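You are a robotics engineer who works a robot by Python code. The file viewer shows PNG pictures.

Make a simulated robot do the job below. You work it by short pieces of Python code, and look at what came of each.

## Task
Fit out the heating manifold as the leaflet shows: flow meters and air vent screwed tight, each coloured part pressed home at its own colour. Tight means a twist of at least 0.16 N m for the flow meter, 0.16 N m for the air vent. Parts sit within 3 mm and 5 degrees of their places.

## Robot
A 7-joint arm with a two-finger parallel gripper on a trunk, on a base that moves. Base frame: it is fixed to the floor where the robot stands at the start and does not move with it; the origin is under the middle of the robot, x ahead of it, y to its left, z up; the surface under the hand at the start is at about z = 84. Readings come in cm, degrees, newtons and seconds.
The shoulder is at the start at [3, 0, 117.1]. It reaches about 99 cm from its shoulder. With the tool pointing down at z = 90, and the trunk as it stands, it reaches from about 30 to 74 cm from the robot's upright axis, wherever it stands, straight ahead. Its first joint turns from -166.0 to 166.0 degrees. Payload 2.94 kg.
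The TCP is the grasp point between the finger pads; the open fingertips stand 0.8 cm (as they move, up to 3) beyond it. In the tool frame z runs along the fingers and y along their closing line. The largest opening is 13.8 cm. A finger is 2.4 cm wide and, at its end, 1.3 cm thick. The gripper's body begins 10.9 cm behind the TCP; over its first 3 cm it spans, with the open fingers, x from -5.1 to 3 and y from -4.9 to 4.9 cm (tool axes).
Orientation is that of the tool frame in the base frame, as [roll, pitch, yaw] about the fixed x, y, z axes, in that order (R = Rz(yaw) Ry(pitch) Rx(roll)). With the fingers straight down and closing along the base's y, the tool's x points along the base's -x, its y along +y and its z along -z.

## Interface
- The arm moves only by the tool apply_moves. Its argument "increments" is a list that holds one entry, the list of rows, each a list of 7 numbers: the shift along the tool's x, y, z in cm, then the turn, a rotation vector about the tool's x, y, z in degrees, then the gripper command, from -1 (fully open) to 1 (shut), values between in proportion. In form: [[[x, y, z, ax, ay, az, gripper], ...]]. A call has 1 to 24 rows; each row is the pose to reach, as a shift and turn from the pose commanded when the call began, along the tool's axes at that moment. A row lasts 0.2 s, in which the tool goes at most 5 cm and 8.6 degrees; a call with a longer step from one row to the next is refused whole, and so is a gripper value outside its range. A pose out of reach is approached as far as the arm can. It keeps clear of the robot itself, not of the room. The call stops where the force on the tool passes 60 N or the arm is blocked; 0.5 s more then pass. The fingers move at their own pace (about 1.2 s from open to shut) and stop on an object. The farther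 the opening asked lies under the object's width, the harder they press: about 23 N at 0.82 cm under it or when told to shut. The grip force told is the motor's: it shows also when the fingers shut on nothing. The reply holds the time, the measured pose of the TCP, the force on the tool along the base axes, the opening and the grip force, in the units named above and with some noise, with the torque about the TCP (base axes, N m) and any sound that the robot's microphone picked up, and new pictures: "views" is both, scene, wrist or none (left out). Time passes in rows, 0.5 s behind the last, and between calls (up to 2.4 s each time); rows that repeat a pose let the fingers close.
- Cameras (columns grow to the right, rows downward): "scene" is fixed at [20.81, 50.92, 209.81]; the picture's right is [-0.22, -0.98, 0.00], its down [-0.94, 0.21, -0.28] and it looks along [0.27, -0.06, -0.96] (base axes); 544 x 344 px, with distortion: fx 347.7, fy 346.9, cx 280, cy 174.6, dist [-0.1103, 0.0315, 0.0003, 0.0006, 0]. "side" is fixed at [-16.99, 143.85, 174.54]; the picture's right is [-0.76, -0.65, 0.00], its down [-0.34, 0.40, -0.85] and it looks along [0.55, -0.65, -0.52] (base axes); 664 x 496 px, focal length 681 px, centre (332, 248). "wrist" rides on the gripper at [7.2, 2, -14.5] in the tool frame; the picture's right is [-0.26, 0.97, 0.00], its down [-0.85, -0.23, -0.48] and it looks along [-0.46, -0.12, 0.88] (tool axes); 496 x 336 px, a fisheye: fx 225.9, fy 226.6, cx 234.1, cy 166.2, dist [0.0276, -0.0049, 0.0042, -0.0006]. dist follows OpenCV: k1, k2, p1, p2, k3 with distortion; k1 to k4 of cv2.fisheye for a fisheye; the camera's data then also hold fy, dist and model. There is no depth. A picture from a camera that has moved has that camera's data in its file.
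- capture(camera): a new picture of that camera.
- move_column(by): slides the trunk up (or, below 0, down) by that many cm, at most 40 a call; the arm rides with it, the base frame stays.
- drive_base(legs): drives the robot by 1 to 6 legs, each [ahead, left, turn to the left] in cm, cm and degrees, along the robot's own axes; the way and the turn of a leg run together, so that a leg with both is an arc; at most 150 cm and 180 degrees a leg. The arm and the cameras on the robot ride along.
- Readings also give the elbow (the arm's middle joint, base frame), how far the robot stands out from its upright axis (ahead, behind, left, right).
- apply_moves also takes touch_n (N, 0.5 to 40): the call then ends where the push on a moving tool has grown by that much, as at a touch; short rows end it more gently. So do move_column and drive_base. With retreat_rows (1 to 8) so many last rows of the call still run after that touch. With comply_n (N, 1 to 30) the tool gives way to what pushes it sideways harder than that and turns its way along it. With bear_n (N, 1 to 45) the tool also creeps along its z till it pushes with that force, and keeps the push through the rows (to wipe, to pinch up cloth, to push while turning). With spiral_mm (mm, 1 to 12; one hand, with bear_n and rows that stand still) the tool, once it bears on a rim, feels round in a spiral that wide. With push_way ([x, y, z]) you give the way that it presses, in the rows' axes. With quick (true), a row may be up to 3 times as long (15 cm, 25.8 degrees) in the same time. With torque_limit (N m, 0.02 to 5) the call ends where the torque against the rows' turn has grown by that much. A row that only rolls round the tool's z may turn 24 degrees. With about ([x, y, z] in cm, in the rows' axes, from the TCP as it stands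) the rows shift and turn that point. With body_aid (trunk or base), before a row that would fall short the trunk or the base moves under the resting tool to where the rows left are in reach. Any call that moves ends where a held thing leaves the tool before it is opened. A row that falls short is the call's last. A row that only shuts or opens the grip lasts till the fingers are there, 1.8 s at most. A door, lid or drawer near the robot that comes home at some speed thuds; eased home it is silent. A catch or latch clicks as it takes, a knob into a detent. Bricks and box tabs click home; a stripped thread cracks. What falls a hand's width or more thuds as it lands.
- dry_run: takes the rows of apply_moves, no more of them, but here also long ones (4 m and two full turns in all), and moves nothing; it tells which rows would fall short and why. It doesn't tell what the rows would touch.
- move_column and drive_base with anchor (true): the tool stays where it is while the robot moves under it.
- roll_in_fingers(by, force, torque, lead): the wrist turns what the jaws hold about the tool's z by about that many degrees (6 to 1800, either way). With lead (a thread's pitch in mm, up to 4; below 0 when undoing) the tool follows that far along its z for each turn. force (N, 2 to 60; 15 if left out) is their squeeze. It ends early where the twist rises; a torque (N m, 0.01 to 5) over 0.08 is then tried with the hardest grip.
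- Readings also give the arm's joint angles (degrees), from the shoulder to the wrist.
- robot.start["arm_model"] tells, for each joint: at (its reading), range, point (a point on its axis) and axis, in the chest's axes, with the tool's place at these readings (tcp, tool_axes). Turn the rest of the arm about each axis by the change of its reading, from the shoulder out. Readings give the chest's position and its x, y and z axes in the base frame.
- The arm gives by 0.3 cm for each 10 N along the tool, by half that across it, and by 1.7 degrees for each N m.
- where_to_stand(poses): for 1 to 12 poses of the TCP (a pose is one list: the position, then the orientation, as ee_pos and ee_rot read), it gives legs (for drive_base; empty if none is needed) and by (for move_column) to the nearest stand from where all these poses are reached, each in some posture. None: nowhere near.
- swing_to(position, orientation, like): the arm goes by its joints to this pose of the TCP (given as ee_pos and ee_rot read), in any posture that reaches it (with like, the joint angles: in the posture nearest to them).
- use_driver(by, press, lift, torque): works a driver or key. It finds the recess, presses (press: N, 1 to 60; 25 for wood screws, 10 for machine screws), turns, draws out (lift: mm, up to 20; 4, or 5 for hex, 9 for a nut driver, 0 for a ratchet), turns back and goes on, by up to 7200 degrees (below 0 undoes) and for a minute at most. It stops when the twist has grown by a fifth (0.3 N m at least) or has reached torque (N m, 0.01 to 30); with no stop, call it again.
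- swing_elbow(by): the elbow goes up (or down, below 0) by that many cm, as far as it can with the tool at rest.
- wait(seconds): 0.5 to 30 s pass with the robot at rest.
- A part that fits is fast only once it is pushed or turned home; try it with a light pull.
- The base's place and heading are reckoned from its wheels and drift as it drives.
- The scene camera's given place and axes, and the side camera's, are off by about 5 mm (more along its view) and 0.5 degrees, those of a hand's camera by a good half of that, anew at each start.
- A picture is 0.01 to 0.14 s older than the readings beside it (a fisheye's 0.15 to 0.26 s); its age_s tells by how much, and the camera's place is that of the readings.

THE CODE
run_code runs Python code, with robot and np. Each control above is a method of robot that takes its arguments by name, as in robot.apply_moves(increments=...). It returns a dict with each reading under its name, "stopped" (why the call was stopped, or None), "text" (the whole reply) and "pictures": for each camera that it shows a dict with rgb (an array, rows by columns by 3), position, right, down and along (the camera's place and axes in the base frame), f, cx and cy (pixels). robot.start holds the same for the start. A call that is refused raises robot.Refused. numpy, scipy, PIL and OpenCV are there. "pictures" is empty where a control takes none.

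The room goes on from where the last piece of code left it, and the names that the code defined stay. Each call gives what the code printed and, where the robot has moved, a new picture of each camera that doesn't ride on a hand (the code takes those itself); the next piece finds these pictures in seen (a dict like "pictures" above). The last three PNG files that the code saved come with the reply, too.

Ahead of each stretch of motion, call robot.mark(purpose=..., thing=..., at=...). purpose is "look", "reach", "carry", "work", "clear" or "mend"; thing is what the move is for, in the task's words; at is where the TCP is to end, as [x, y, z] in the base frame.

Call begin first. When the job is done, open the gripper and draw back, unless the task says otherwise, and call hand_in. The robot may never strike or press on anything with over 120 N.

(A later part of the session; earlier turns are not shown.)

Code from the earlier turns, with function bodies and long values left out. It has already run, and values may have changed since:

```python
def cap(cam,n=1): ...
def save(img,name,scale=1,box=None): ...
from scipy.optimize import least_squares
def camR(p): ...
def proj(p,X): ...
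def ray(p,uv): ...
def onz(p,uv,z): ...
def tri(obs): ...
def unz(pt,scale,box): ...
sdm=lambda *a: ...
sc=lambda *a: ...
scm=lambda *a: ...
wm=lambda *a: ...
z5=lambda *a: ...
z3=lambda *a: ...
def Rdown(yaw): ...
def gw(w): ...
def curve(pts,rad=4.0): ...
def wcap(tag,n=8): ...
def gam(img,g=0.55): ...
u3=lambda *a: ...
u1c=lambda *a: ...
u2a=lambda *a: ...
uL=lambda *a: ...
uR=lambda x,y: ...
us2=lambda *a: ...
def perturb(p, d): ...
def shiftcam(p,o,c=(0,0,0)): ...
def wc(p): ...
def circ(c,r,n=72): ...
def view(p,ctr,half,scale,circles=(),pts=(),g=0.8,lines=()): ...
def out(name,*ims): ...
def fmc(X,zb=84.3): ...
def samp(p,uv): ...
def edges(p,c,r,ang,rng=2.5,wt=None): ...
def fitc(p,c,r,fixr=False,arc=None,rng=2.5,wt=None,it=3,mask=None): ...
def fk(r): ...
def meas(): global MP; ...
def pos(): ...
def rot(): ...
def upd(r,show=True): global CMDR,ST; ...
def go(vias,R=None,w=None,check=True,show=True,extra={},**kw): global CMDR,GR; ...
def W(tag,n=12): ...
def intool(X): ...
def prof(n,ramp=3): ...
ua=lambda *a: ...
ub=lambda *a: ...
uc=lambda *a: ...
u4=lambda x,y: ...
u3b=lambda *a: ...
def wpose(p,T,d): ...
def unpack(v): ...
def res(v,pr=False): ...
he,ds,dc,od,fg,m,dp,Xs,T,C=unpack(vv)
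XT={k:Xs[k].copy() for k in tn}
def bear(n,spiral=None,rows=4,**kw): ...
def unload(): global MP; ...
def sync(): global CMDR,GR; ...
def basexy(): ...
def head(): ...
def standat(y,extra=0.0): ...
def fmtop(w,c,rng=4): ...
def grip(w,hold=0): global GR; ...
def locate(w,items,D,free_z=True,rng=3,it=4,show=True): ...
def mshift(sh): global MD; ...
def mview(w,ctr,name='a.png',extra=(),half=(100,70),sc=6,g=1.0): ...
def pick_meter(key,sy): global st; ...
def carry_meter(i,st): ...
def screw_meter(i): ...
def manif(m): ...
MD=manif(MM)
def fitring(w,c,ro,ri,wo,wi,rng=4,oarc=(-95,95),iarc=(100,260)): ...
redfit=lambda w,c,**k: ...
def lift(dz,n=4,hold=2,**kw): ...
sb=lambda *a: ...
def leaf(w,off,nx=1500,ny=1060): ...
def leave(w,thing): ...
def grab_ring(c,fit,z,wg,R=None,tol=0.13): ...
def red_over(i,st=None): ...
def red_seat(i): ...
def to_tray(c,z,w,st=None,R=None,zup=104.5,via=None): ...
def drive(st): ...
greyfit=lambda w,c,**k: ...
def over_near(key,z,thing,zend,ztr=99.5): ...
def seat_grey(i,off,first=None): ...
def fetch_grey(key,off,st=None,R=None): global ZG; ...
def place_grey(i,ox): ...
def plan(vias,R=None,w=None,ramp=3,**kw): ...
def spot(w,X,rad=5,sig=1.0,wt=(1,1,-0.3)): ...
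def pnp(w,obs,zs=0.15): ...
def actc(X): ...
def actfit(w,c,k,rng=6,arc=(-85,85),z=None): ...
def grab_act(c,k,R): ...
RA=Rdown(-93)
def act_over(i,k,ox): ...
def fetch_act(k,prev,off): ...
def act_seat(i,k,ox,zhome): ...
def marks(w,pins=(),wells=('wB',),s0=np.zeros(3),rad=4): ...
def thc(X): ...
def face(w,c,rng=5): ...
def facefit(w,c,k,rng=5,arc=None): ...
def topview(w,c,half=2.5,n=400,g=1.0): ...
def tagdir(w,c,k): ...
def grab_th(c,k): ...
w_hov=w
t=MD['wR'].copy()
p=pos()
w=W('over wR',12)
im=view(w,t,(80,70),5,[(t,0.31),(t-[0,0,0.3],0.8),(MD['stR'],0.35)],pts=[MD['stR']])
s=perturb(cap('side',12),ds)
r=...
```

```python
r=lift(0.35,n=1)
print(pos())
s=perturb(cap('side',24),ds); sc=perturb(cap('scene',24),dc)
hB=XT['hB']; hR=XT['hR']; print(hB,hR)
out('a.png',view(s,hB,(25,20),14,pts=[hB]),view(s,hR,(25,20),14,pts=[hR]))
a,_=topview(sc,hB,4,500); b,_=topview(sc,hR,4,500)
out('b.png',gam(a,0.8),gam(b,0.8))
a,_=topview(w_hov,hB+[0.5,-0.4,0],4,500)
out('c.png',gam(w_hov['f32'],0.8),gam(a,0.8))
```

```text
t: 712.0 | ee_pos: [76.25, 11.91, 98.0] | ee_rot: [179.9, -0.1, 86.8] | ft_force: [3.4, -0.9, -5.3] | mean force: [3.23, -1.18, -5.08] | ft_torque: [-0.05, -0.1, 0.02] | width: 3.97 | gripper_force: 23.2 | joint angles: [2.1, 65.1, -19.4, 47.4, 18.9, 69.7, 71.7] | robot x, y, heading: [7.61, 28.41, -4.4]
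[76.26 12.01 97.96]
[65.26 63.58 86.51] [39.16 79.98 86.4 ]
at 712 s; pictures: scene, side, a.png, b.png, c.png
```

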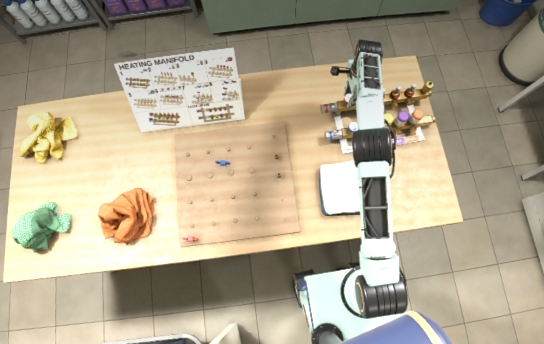

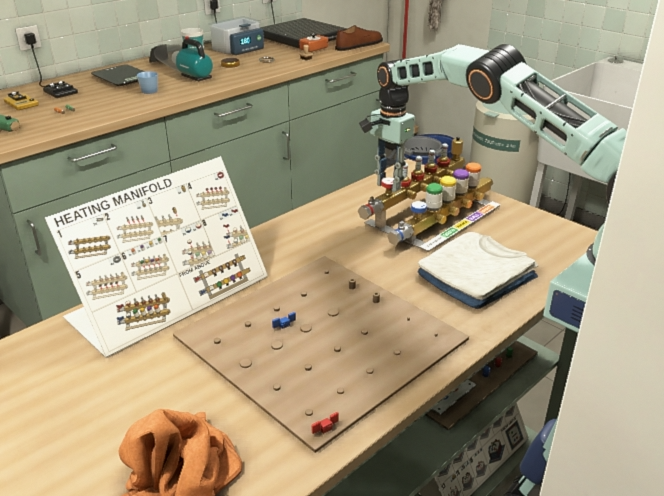

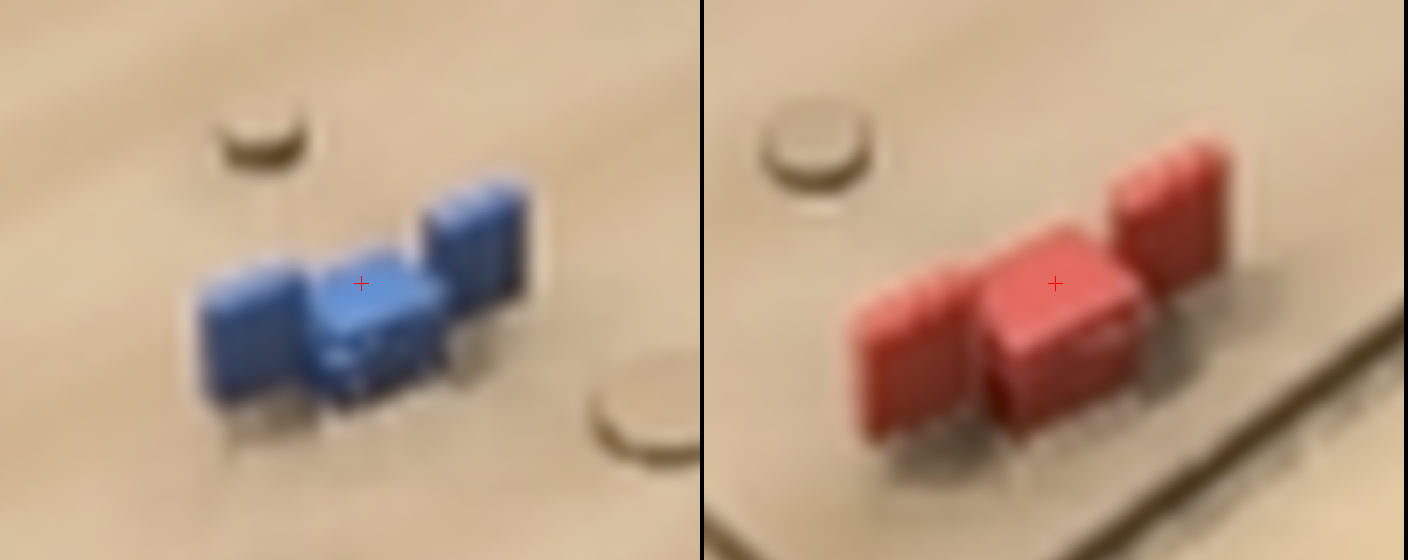

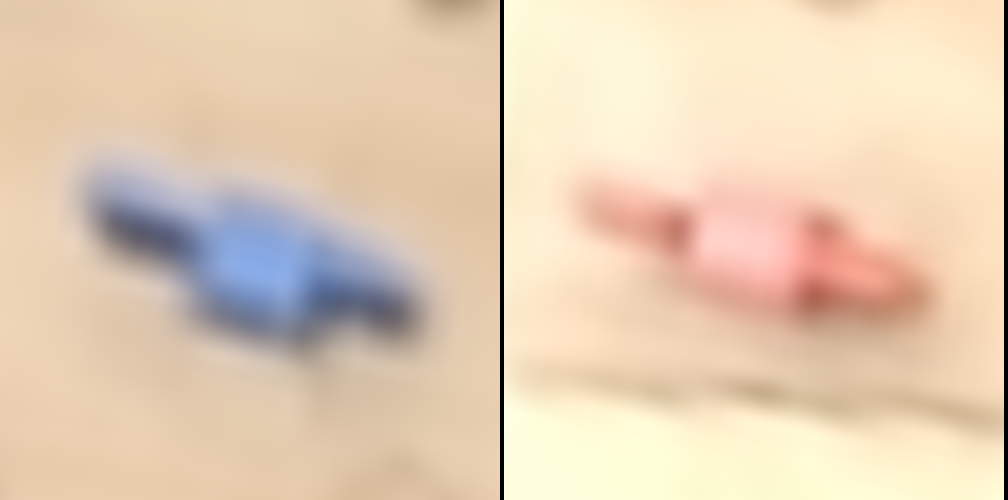

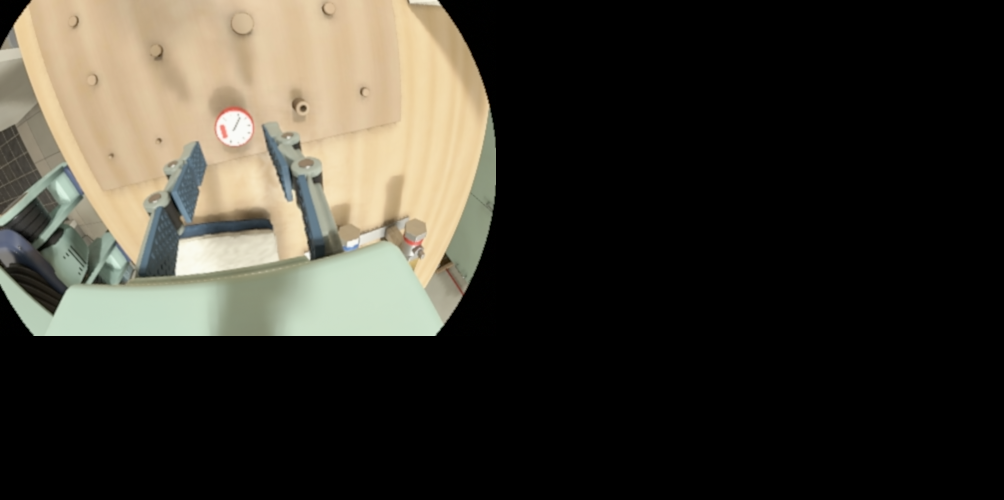

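```python
w=W('at wR',24); w_wR=w
a,_=topview(w,MD['stR'],2.0,500); b,_=topview(w,MD['stB'],2.0,500)
out('a.png',gam(a,1.0),gam(b,1.0))
out('b.png',view(w,MD['stR'],(40,35),9,pts=[MD['stR']],g=1),view(w,MD['stB'],(35,35),9,pts=[MD['stB']],g=1))
out('c.png',view(s,(185,255),(90,80),7,g=1.2))
```

```text
at 712 s; pictures: a.png, b.png, c.png
```

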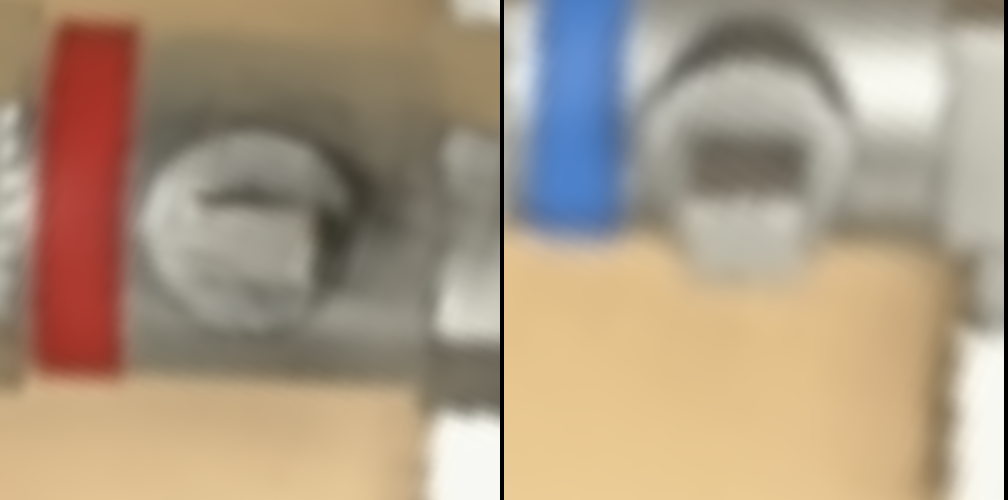

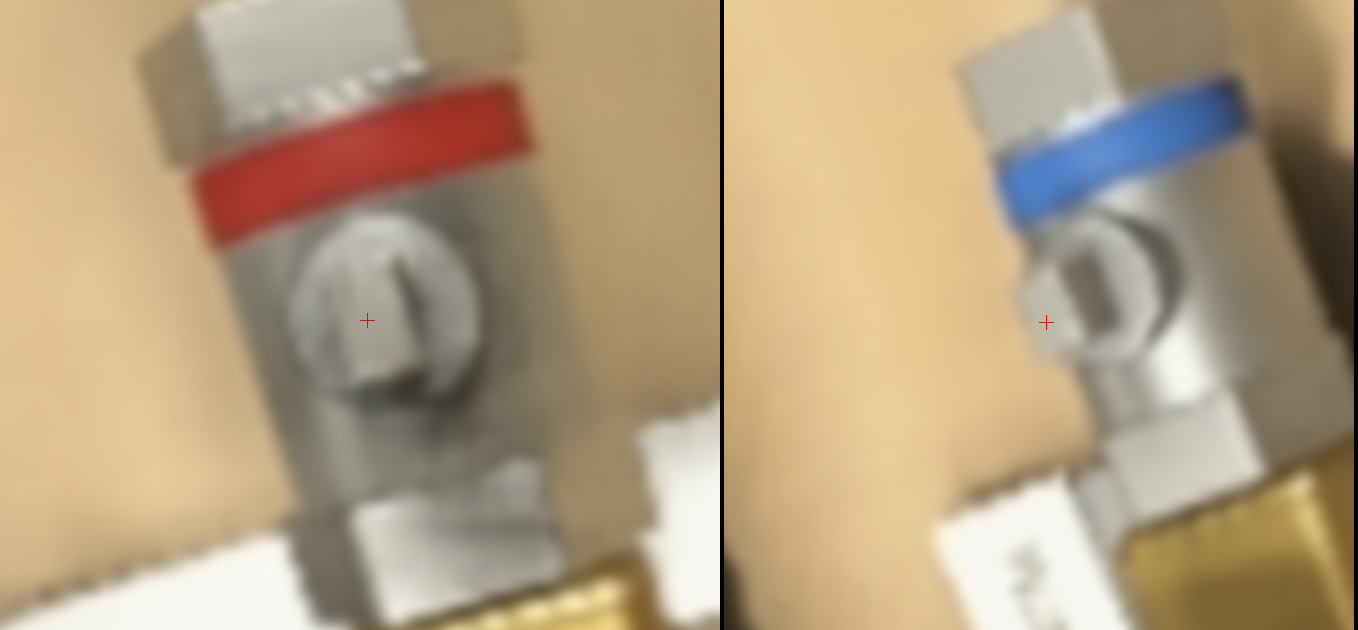

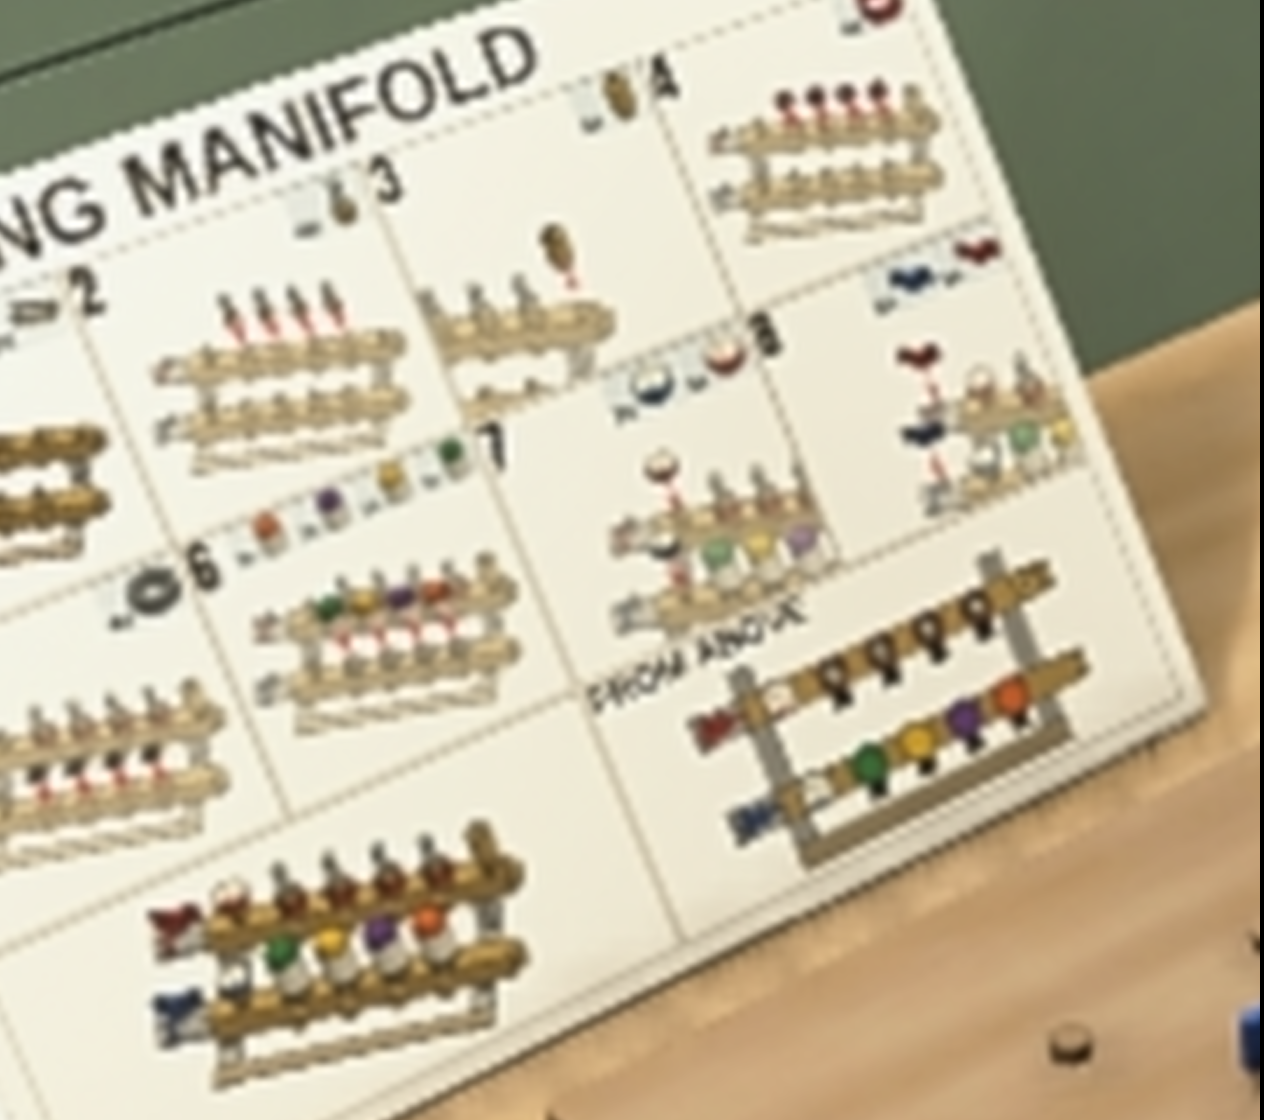

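```python
leave(5.3,'red thermometer')
c=XT['hB']+[0.5,-0.4,0]
robot.mark(purpose='reach',thing='blue handle',at=[c[0],c[1],88.2])
p=pos(); RH=Rdown(-111)
go([[p[0],p[1],104],[67,38,102.5],[c[0],c[1],98],[c[0],c[1],93]],R=RH,w=3.8,rad=3.0,step=4.8,rspan=(0.15,0.9),wspan=0.6,ghold=None) if False else None
```

```text
t: 713.5 | ee_pos: [76.26, 11.91, 98.01] | ee_rot: [179.9, -0.2, 86.8] | ft_force: [0.1, -0.8, -0.6] | mean force: [-0.04, -0.14, 0.24] | ft_torque: [0.0, 0.0, 0.03] | width: 5.29 | gripper_force: 0.0 | joint angles: [2.2, 65.5, -19.4, 46.7, 18.9, 70.1, 71.8] | robot x, y, heading: [7.61, 28.41, -4.4]
at 713 s; pictures: scene, side
```

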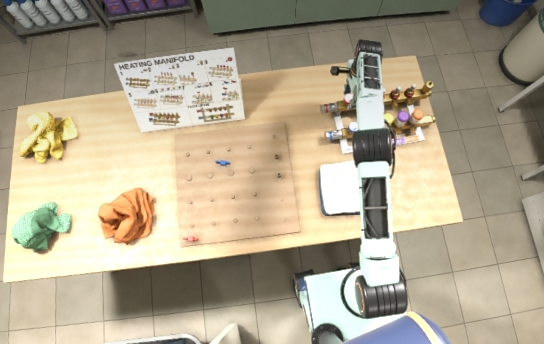

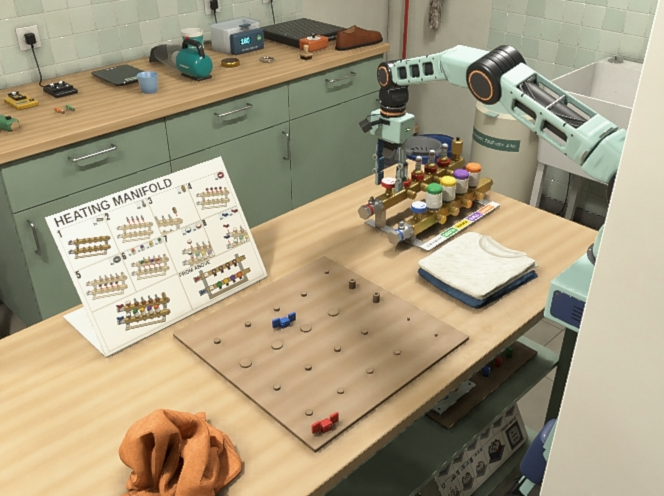

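```python
go([[p[0],p[1],104],[67,38,102.5],[c[0],c[1],98.5],[c[0],c[1],92.5]],R=RH,w=3.8,rad=3.0,step=4.8,rspan=(0.15,0.85),wspan=0.3)
w=W('hover hB',16); w_hB=w; print(pos())
a,_=topview(w,c,4,800)
out('a.png',gam(a,0.8)); out('b.png',view(w,c,(60,55),8,pts=[c]))
```

```text
t: 717.1 | ee_pos: [65.88, 63.15, 92.9] | ee_rot: [-179.8, -0.1, 68.7] | ft_force: [0.0, 0.4, -0.2] | ft_torque: [-0.03, -0.02, 0.0] | width: 3.78 | gripper_force: 0.0 | joint angles: [-45.9, 65.1, -20.5, 57.2, 21.5, 60.9, 133.3] | robot x, y, heading: [7.61, 28.41, -4.4]
[65.9  63.29 92.92]
at 717 s; pictures: scene, side, a.png, b.png
```

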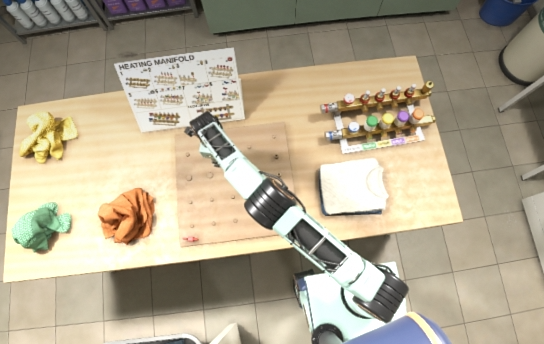

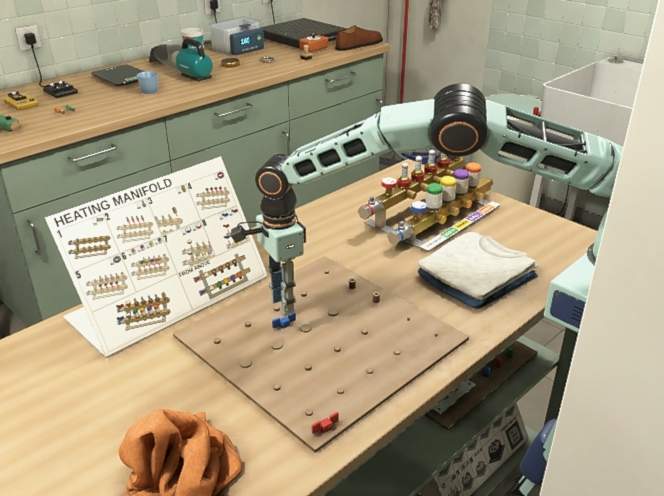

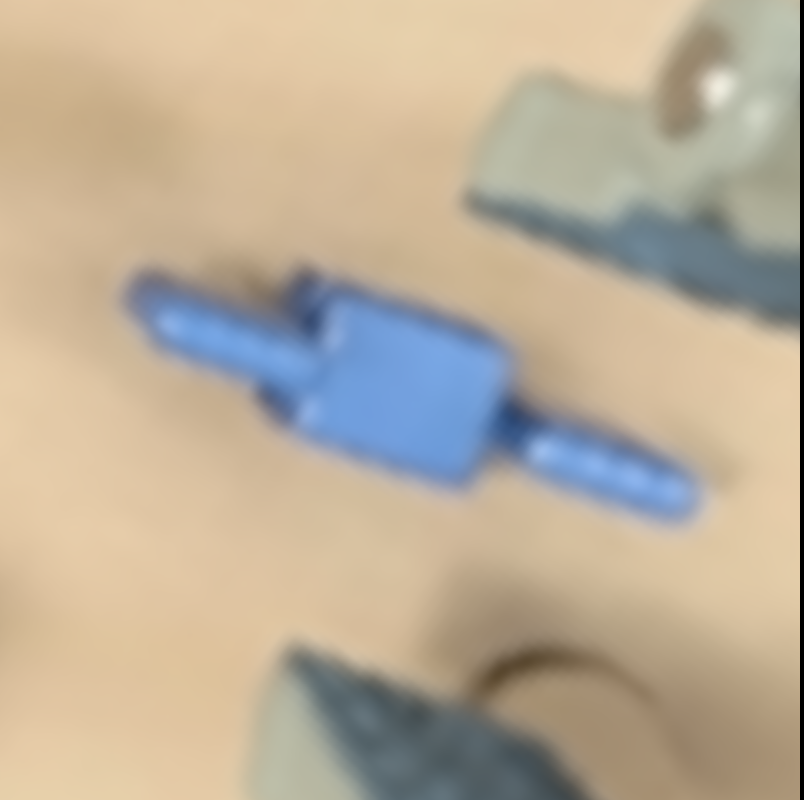

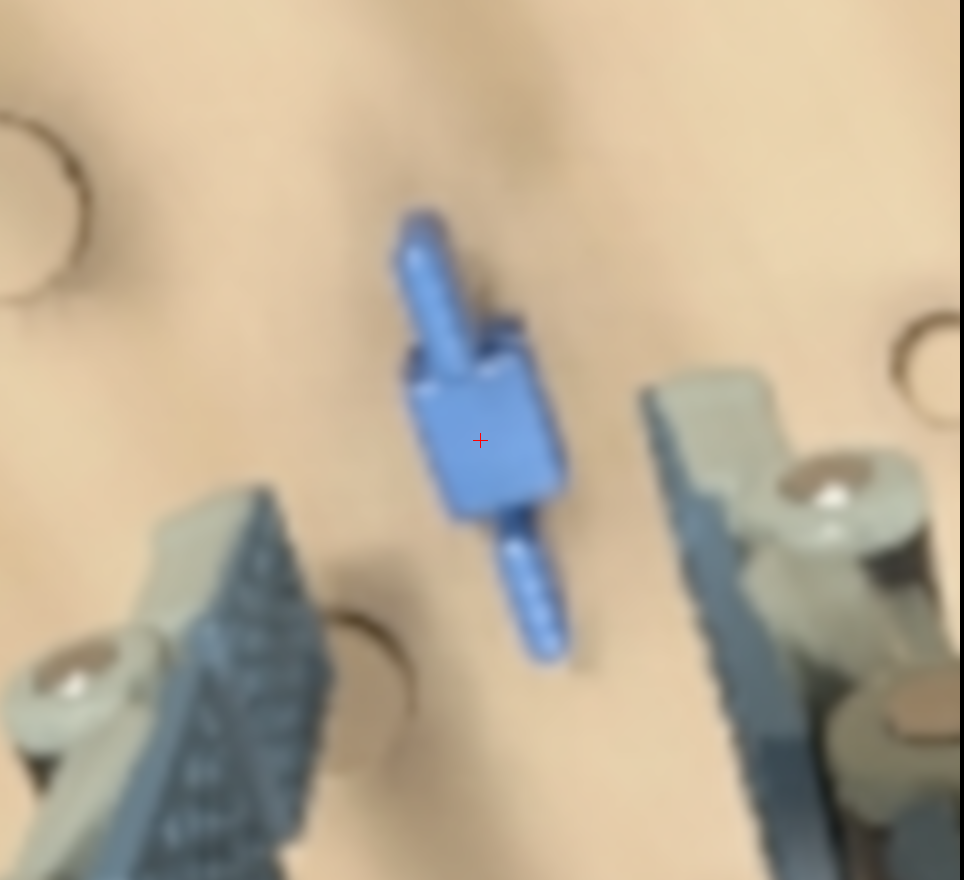

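```python
from scipy.optimize import minimize
from scipy.spatial import ConvexHull
def hboxes(P,G):
    x,y,z0,yaw=P; a,b,h,L,t,w0,w1=G
    R2=np.array([[np.cos(np.radians(yaw)),-np.sin(np.radians(yaw)),0],[np.sin(np.radians(yaw)),np.cos(np.radians(yaw)),0],[0,0,1]])
    bx=lambda x0,x1,yy,za,zb:(np.array([[i,j,k] for i in(x0,x1) for j in(-yy,yy) for k in(za,zb)])@R2.T+[x,y,z0])
    return [bx(-a,a,b,0,h),bx(a,L,t,w0,w1),bx(-L,-a,t,w0,w1)]
def sil(p,boxes,roi,soft=0.6):
    x0,y0,x1,y1=roi; U,V=np.meshgrid(np.arange(x0,x1),np.arange(y0,y1)); D=np.full(U.shape,1e9)
    for B in boxes:
        q=proj(p,B); H=ConvexHull(q).equations
        D=np.minimum(D,(U[...,None]*H[:,0]+V[...,None]*H[:,1]+H[:,2]).max(-1))
    return 1/(1+np.exp(np.clip(D/soft,-30,30)))
def alpha(p,roi,col):
    x0,y0,x1,y1=roi; f=p['f32'][y0:y1,x0:x1].astype(float); S=f.sum(-1)+1e-6
    v=(f[...,2]-f[...,0])/S if col=='b' else (f[...,0]-f[...,1])/S
    lo=np.median(v); hi=np.percentile(v[v>lo+0.5*(v.max()-lo)],25)
    return np.clip((v-lo)/(hi-lo),0,1)
def roi_of(p,boxes,m=5):
    q=proj(p,np.vstack(boxes)); return [int(q[:,0].min())-m,int(q[:,1].min())-m,int(q[:,0].max())+m+1,int(q[:,1].max())+m+1]
def hlines(P,G):
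    L=[]
    for B in hboxes(P,G):
        L.append(B[[1,3,7,5,1]]); L.append(B[[0,2,6,4,0]])
    return L
G0=np.array([0.9,0.75,1.5,2.8,0.25,0.7,2.3])
# the side picture of both handles (before the hand came) gives the heights
sB=[65.26,63.58,85.0,71]; sR=[39.16,79.98,84.9,74]
rB=roi_of(s,hboxes(sB,G0)); rR=roi_of(s,hboxes(sR,G0)); aB=alpha(s,rB,'b'); aR=alpha(s,rR,'r')
wB=[65.86,63.13,85.0,71.3]; rW=roi_of(w,hboxes(wB,G0),4); aW=alpha(w,rW,'b')
def res(v):
    G=v[:7]
    return np.r_[(sil(s,hboxes([v[7],v[8],84.9,v[9]],G),rB)-aB).ravel(),(sil(s,hboxes([v[10],v[11],84.9,v[12]],G),rR)-aR).ravel(),(sil(w,hboxes([v[13],v[14],84.9,v[15]],G),rW)-aW).ravel()]
v0=np.r_[G0,65.26,63.58,71,39.16,79.98,74,65.86,63.13,71.3]
sol=least_squares(res,v0,diff_step=None,x_scale=[.1]*7+[.1,.1,1]*3,loss='soft_l1',f_scale=0.3); v=sol.x; print(v, np.sqrt(np.mean(sol.fun**2)))
GH=v[:7]
out('a.png',view(w,c,(45,45),9,lines=hlines([v[13],v[14],84.9,v[15]],GH)))
out('b.png',view(s,XT['hB'],(25,20),14,lines=hlines([v[7],v[8],84.9,v[9]],GH)),view(s,XT['hR'],(25,20),14,lines=hlines([v[10],v[11],84.9,v[12]],GH)))
```

```text
[ 1.03  0.77  1.29  2.64  0.24  0.45  2.18 65.41 63.4  73.58 39.25 80.09 75.52 65.73 63.07 71.39] 0.06457183030042968
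at 717 s; pictures: a.png, b.png
```

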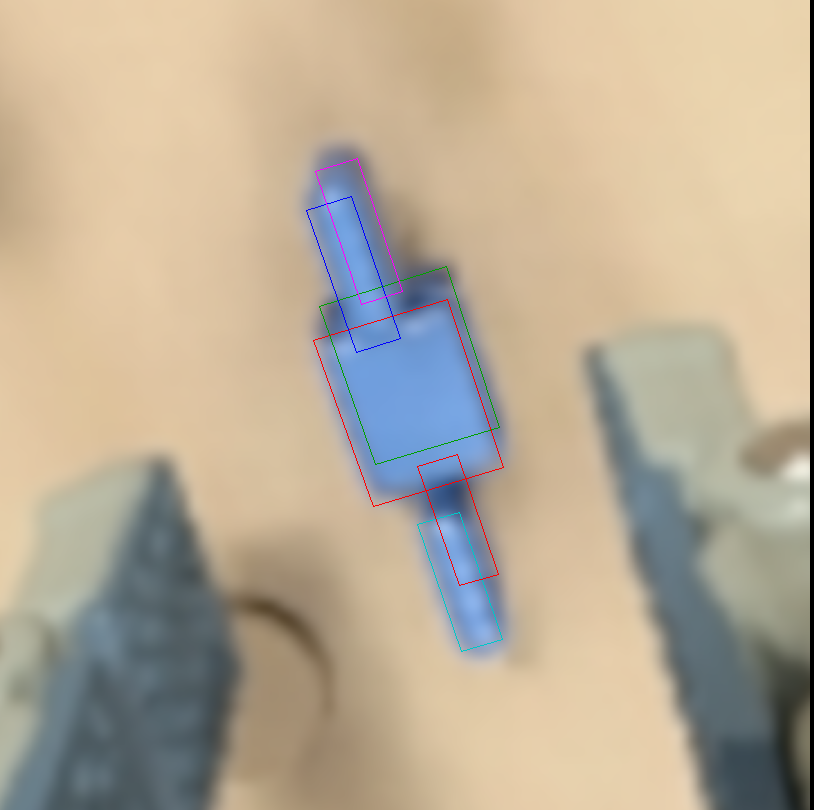

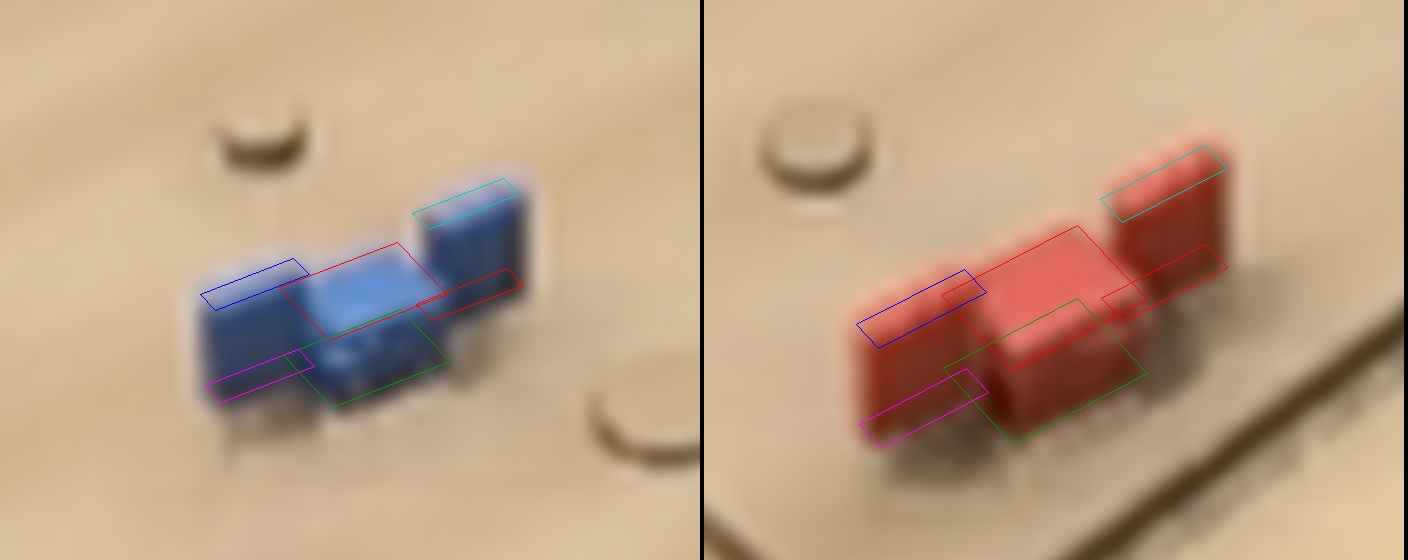

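```python
def hfit(w,P0,col,G=None,mask=None,freez=False):
    G=GH if G is None else G
    r=roi_of(w,hboxes(P0,G),4); a=alpha(w,r,col); m=1 if mask is None else mask(r)
    f=lambda u:((sil(w,hboxes([u[0],u[1],P0[2],u[2]],G),r)-a)*m).ravel()
    so=least_squares(f,[P0[0],P0[1],P0[3]],x_scale=[.1,.1,1],loss='soft_l1',f_scale=0.3)
    return np.array([so.x[0],so.x[1],P0[2],so.x[2]]),round(float(np.sqrt(np.mean(so.fun**2))),3)
PB=np.array([v[13],v[14],84.9,v[15]])
RH=Rdown(PB[3]-180+0.2)
go([[PB[0],PB[1],90.5],[PB[0],PB[1],88.15]],R=RH,step=1.1,rad=1.0,rspan=(0,0.5))
w=W('at hB',16); w_hB2=w; print(pos())
for z in(84.7,84.9,85.1):
    P1,e=hfit(w_hB,[PB[0],PB[1],z,PB[3]],'b'); P2,e2=hfit(w,[PB[0],PB[1],z,PB[3]],'b'); print(P1,e,P2,e2,intool(P2[:3]))
P2,e2=hfit(w,PB,'b')
out('a.png',view(w,P2[:3],(55,55),8,lines=hlines(P2,GH)))
s2=perturb(cap('side',12),ds); out('b.png',view(s2,XT['hB'],(30,25),14))
```

```text
t: 718.7 | ee_pos: [65.86, 63.0, 88.13] | ee_rot: [-179.9, -0.2, 71.2] | ft_force: [0.5, -0.4, 0.1] | ft_torque: [0.02, 0.01, -0.04] | width: 3.78 | gripper_force: 0.0 | joint angles: [-45.2, 69.2, -19.2, 56.9, 21.7, 56.9, 130.5] | robot x, y, heading: [7.61, 28.41, -4.4]
[65.81 63.07 88.22]
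[65.69 63.02 84.7  71.44] 0.061 [65.75 62.96 84.7  71.87] 0.079 [-0.13 -0.02  3.52]
[65.73 63.07 84.9  71.38] 0.057 [65.8  63.03 84.9  71.78] 0.073 [-0.05  0.01  3.32]
[65.78 63.13 85.1  71.31] 0.055 [65.85 63.1  85.1  71.7 ] 0.071 [0.03 0.03 3.12]
at 719 s; pictures: scene, side, a.png, b.png
```

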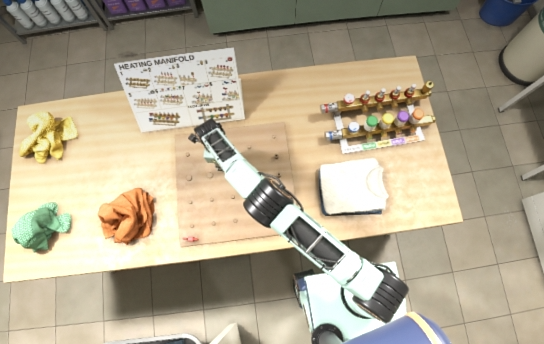

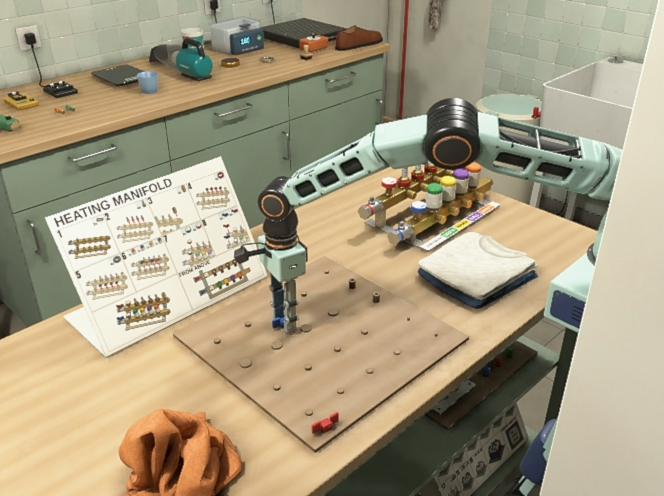

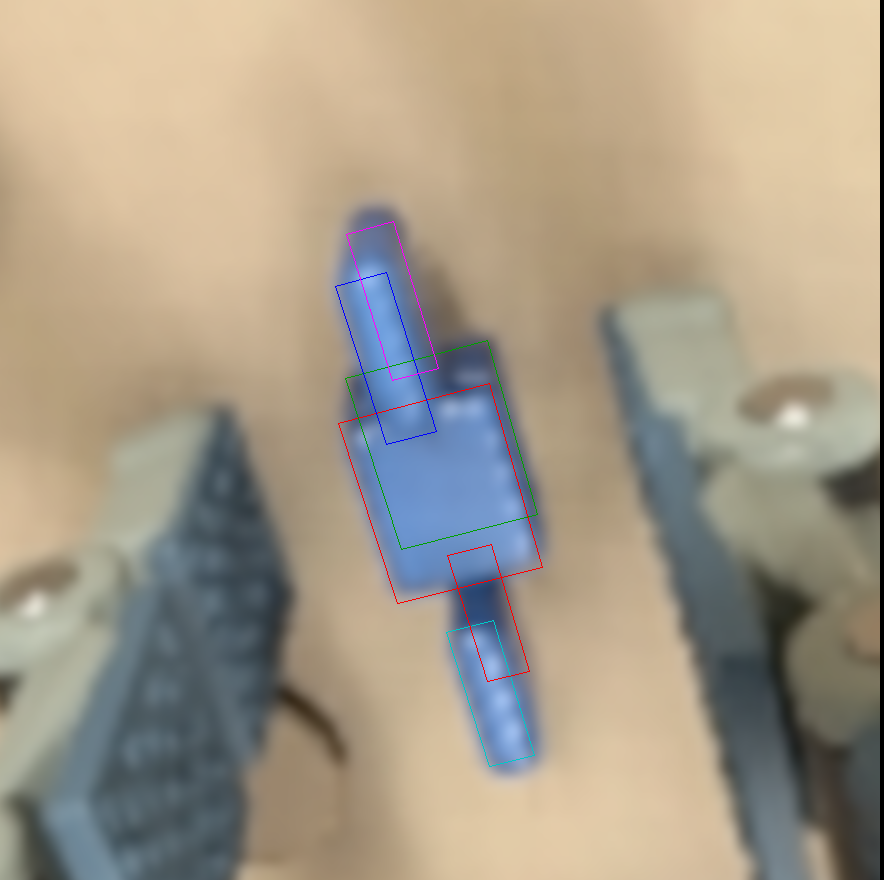

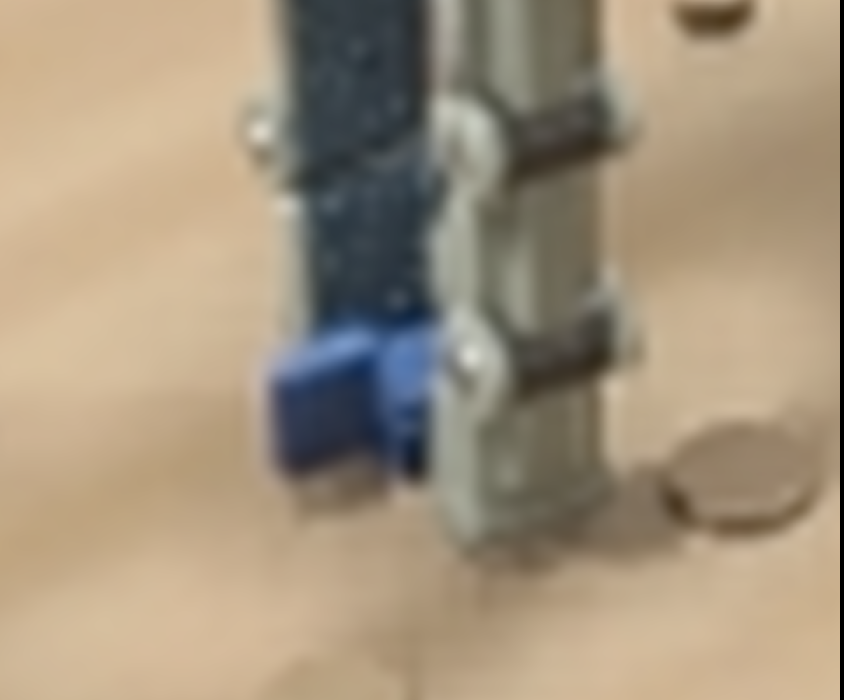

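```python
grip(0.4)
w=W('grip hB',16); w_hB3=w
def toolyaw(): 
    x=rot().apply([1,0,0]); return np.degrees(np.arctan2(x[1],x[0]))
print(pos(),toolyaw())
out('a.png',view(w,P2[:3],(55,55),8,lines=hlines(P2,GH)))
s2=perturb(cap('side',12),ds); out('b.png',view(s2,XT['hB'],(30,25),14))
```

```text
t: 719.5 | ee_pos: [65.86, 62.99, 88.12] | ee_rot: [-179.9, -0.2, 71.2] | ft_force: [0.0, -0.3, 0.9] | mean force: [-0.06, -0.09, -0.12] | ft_torque: [0.01, 0.03, 0.03] | width: 1.61 | gripper_force: 22.6 | joint angles: [-45.2, 69.2, -19.2, 56.9, 21.7, 56.9, 130.5] | robot x, y, heading: [7.61, 28.41, -4.4]
[65.81 63.06 88.21] 71.19678682439951
at 720 s; pictures: scene, side, a.png, b.png
```

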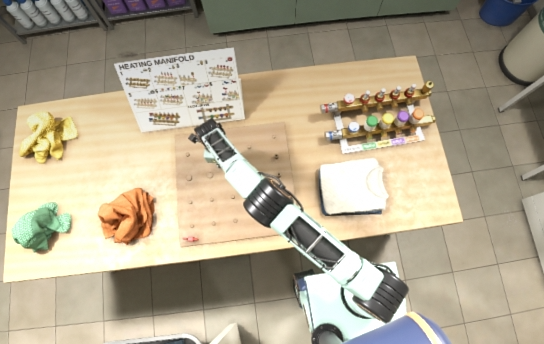

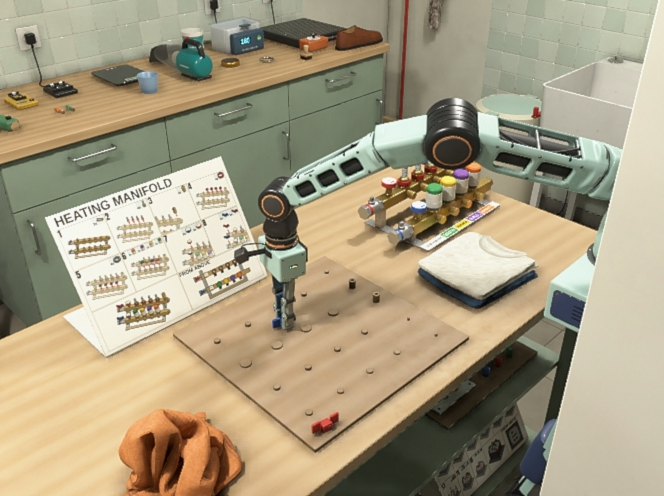

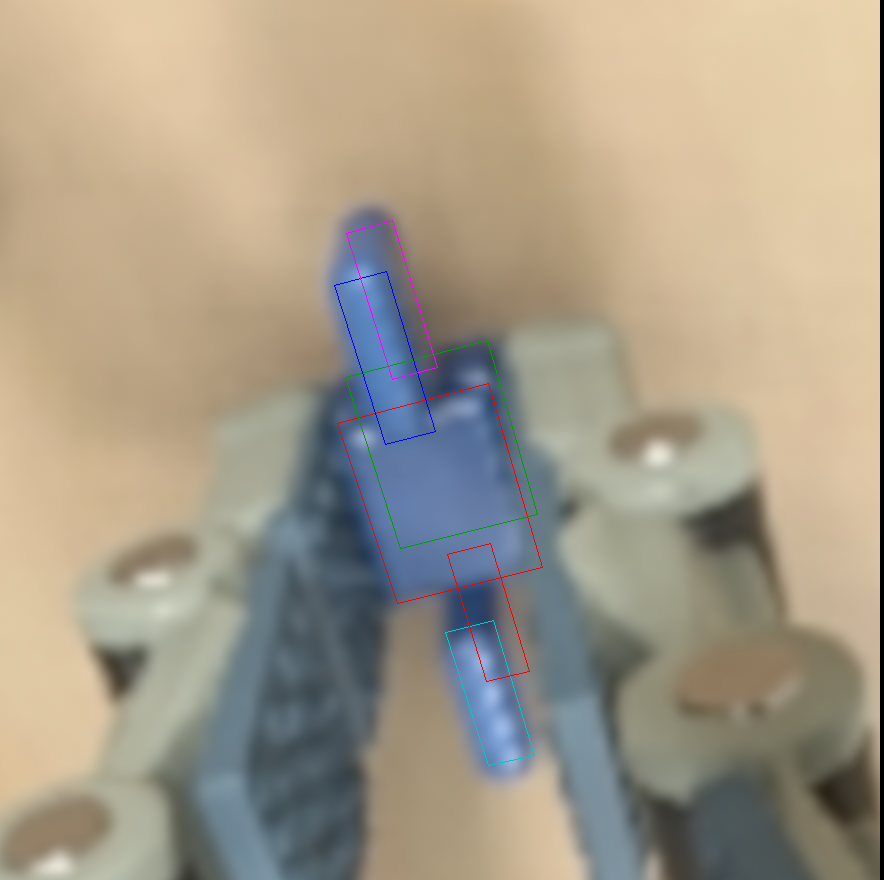

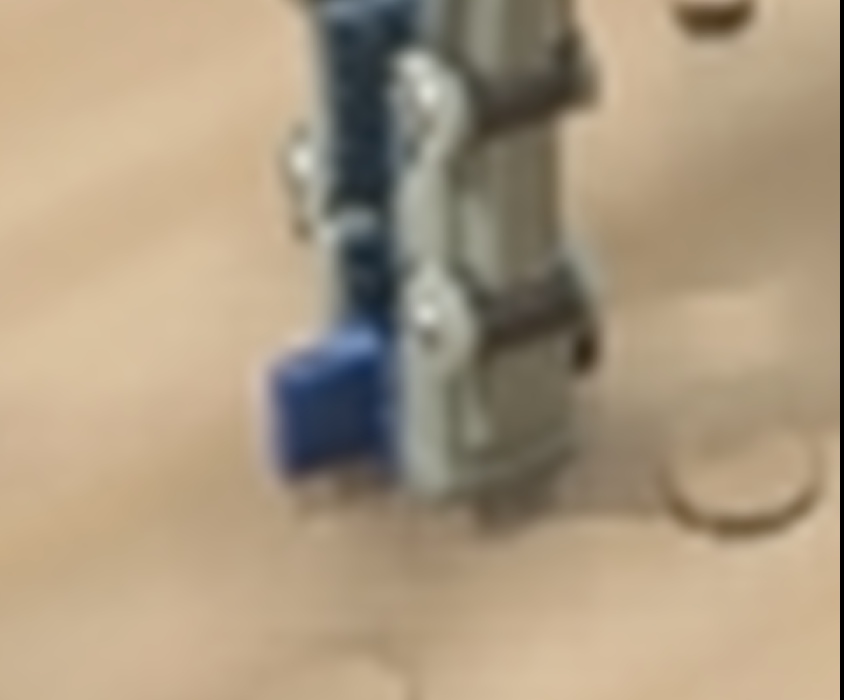

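```python
t=MD['stB'].copy(); RS=Rdown(-92.5)
robot.mark(purpose='carry',thing='blue handle',at=[t[0],t[1],93.7])
p=pos()
go([[p[0],p[1],94.5],[65,42,100],[t[0],t[1]+3,101],[t[0],t[1],99.5],[t[0],t[1],95.8]],R=RS,rad=2.5,step=4.5,rspan=(0.12,0.8))
w=W('over stB',16); w_sB=w; print(pos(),toolyaw())
def inhand(off=(-0.05,0.0,3.31)): return np.r_[pos()+rot().apply(off),toolyaw()]
def stemlines(c,yaw=87.35,h=0.9):
    B=hboxes([c[0],c[1],c[2]-h,yaw],[0.47,0.33,h,1,1,1,1])[0]; return [B[[1,3,7,5,1]],B[[0,2,6,4,0]]]
out('a.png',view(w,t,(60,60),8,lines=stemlines(t)+hlines(inhand(),GH)))
s2=perturb(cap('side',16),ds); out('b.png',view(s2,t+[-0.4,0,1],(30,25),14,pts=[t-[0.4,0,0]]))
```

```text
t: 722.9 | ee_pos: [66.37, 19.21, 95.59] | ee_rot: [179.9, 0.0, 87.3] | ft_force: [-0.7, -0.5, 0.0] | ft_torque: [0.0, 0.01, -0.02] | width: 1.61 | gripper_force: 23.0 | joint angles: [-6.8, 48.3, -17.7, 85.9, 17.8, 48.6, 71.4] | robot x, y, heading: [7.61, 28.41, -4.4]
[66.34 19.3  95.61] 87.27516544478156
at 723 s; pictures: scene, side, a.png, b.png
```

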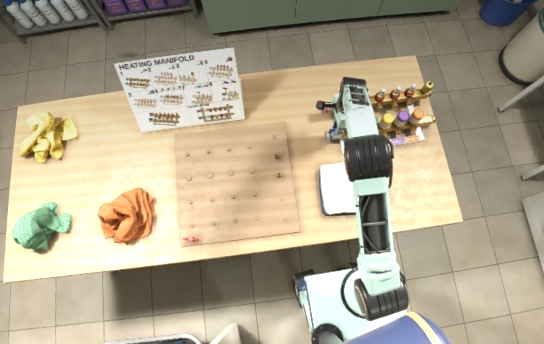

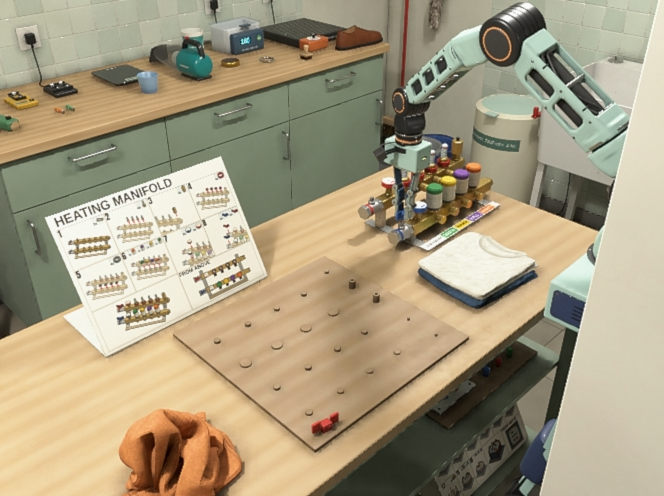

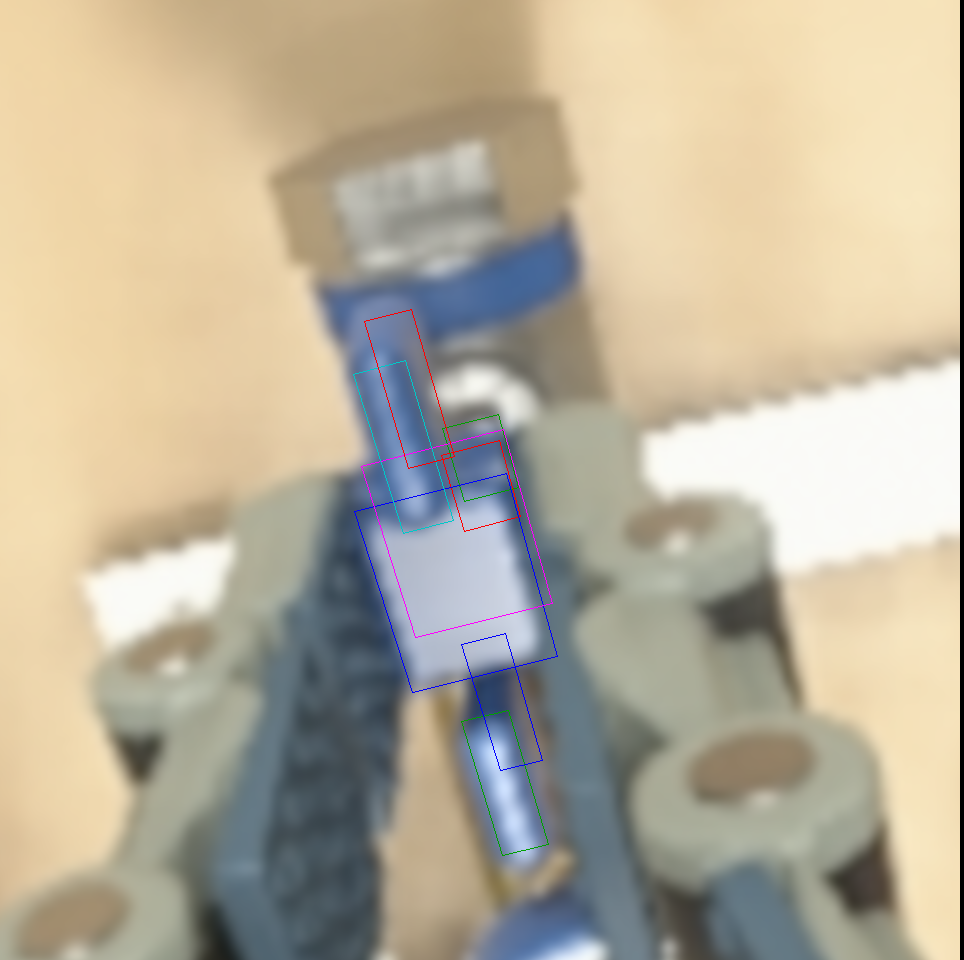

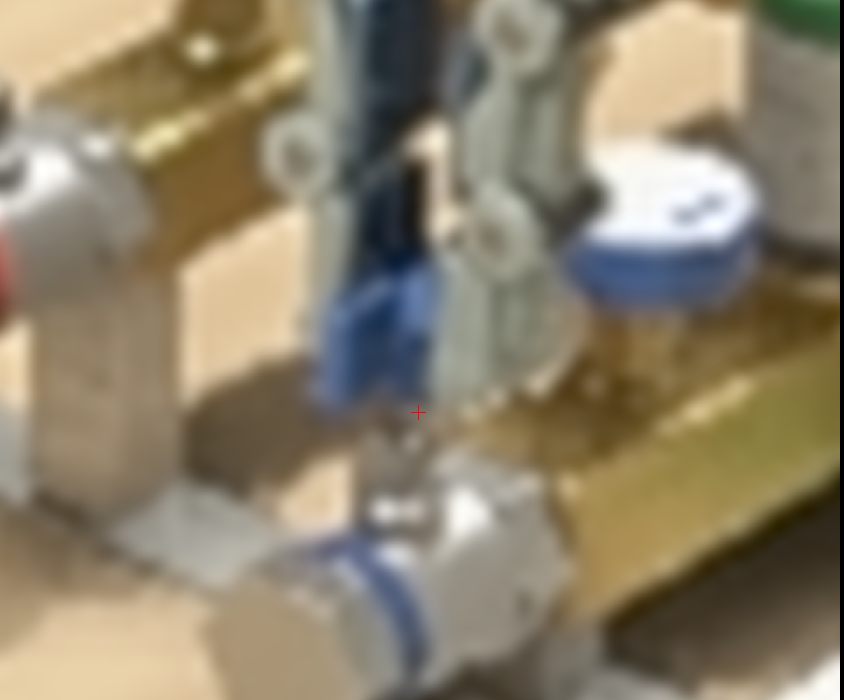

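```python
for z in(-0.7,-0.9,-1.1,-1.3):
    fR=fitc(w_wR,MD['stR']+[0,0,z],0.86,rng=2,wt=[-1,-1,-1]); fB=fitc(w_wR,MD['stB']+[0,0,z],0.86,rng=1.5,wt=[-1,-1,-1],arc=[(70,290)])
    f3=fitc(w_sB,MD['stB']+[0,0,z],0.86,rng=3,wt=[-1,-1,-1],arc=[(110,215)],fixr=True)
    print(z,fR[0]-MD['stR'],fR[1:],fB[0]-MD['stB'],fB[1:],f3[0]-MD['stB'],f3[1:])
out('a.png',view(w_wR,MD['stR'],(25,25),14,[(MD['stR']-[0,0,0.9],0.86)],lines=stemlines(MD['stR'])),view(w_wR,MD['stB'],(25,25),14,[(MD['stB']-[0,0,0.9],0.86)],lines=stemlines(MD['stB'])))
out('b.png',view(w_sB,MD['stB'],(30,30),14,[(MD['stB']-[0,0,0.9],0.86)],lines=stemlines(MD['stB']),g=1.3))
```

```text
-0.7 [ 0.08  0.01 -0.7 ] (0.834, 0.018) [ 0.31  0.09 -0.7 ] (0.861, 0.012) [ 0.01  0.3  -0.7 ] (0.86, 0.019)
-0.9 [ 0.06  0.01 -0.9 ] (0.844, 0.02) [ 0.2   0.09 -0.9 ] (0.87, 0.013) [-0.    0.24 -0.9 ] (0.86, 0.019)
-1.1 [ 0.04  0.01 -1.1 ] (0.852, 0.019) [ 0.08  0.1  -1.1 ] (0.883, 0.011) [-0.02  0.18 -1.1 ] (0.86, 0.019)
-1.3 [ 0.02  0.01 -1.3 ] (0.861, 0.02) [-0.02  0.11 -1.3 ] (0.891, 0.013) [-0.04  0.12 -1.3 ] (0.86, 0.019)
at 723 s; pictures: a.png, b.png
```

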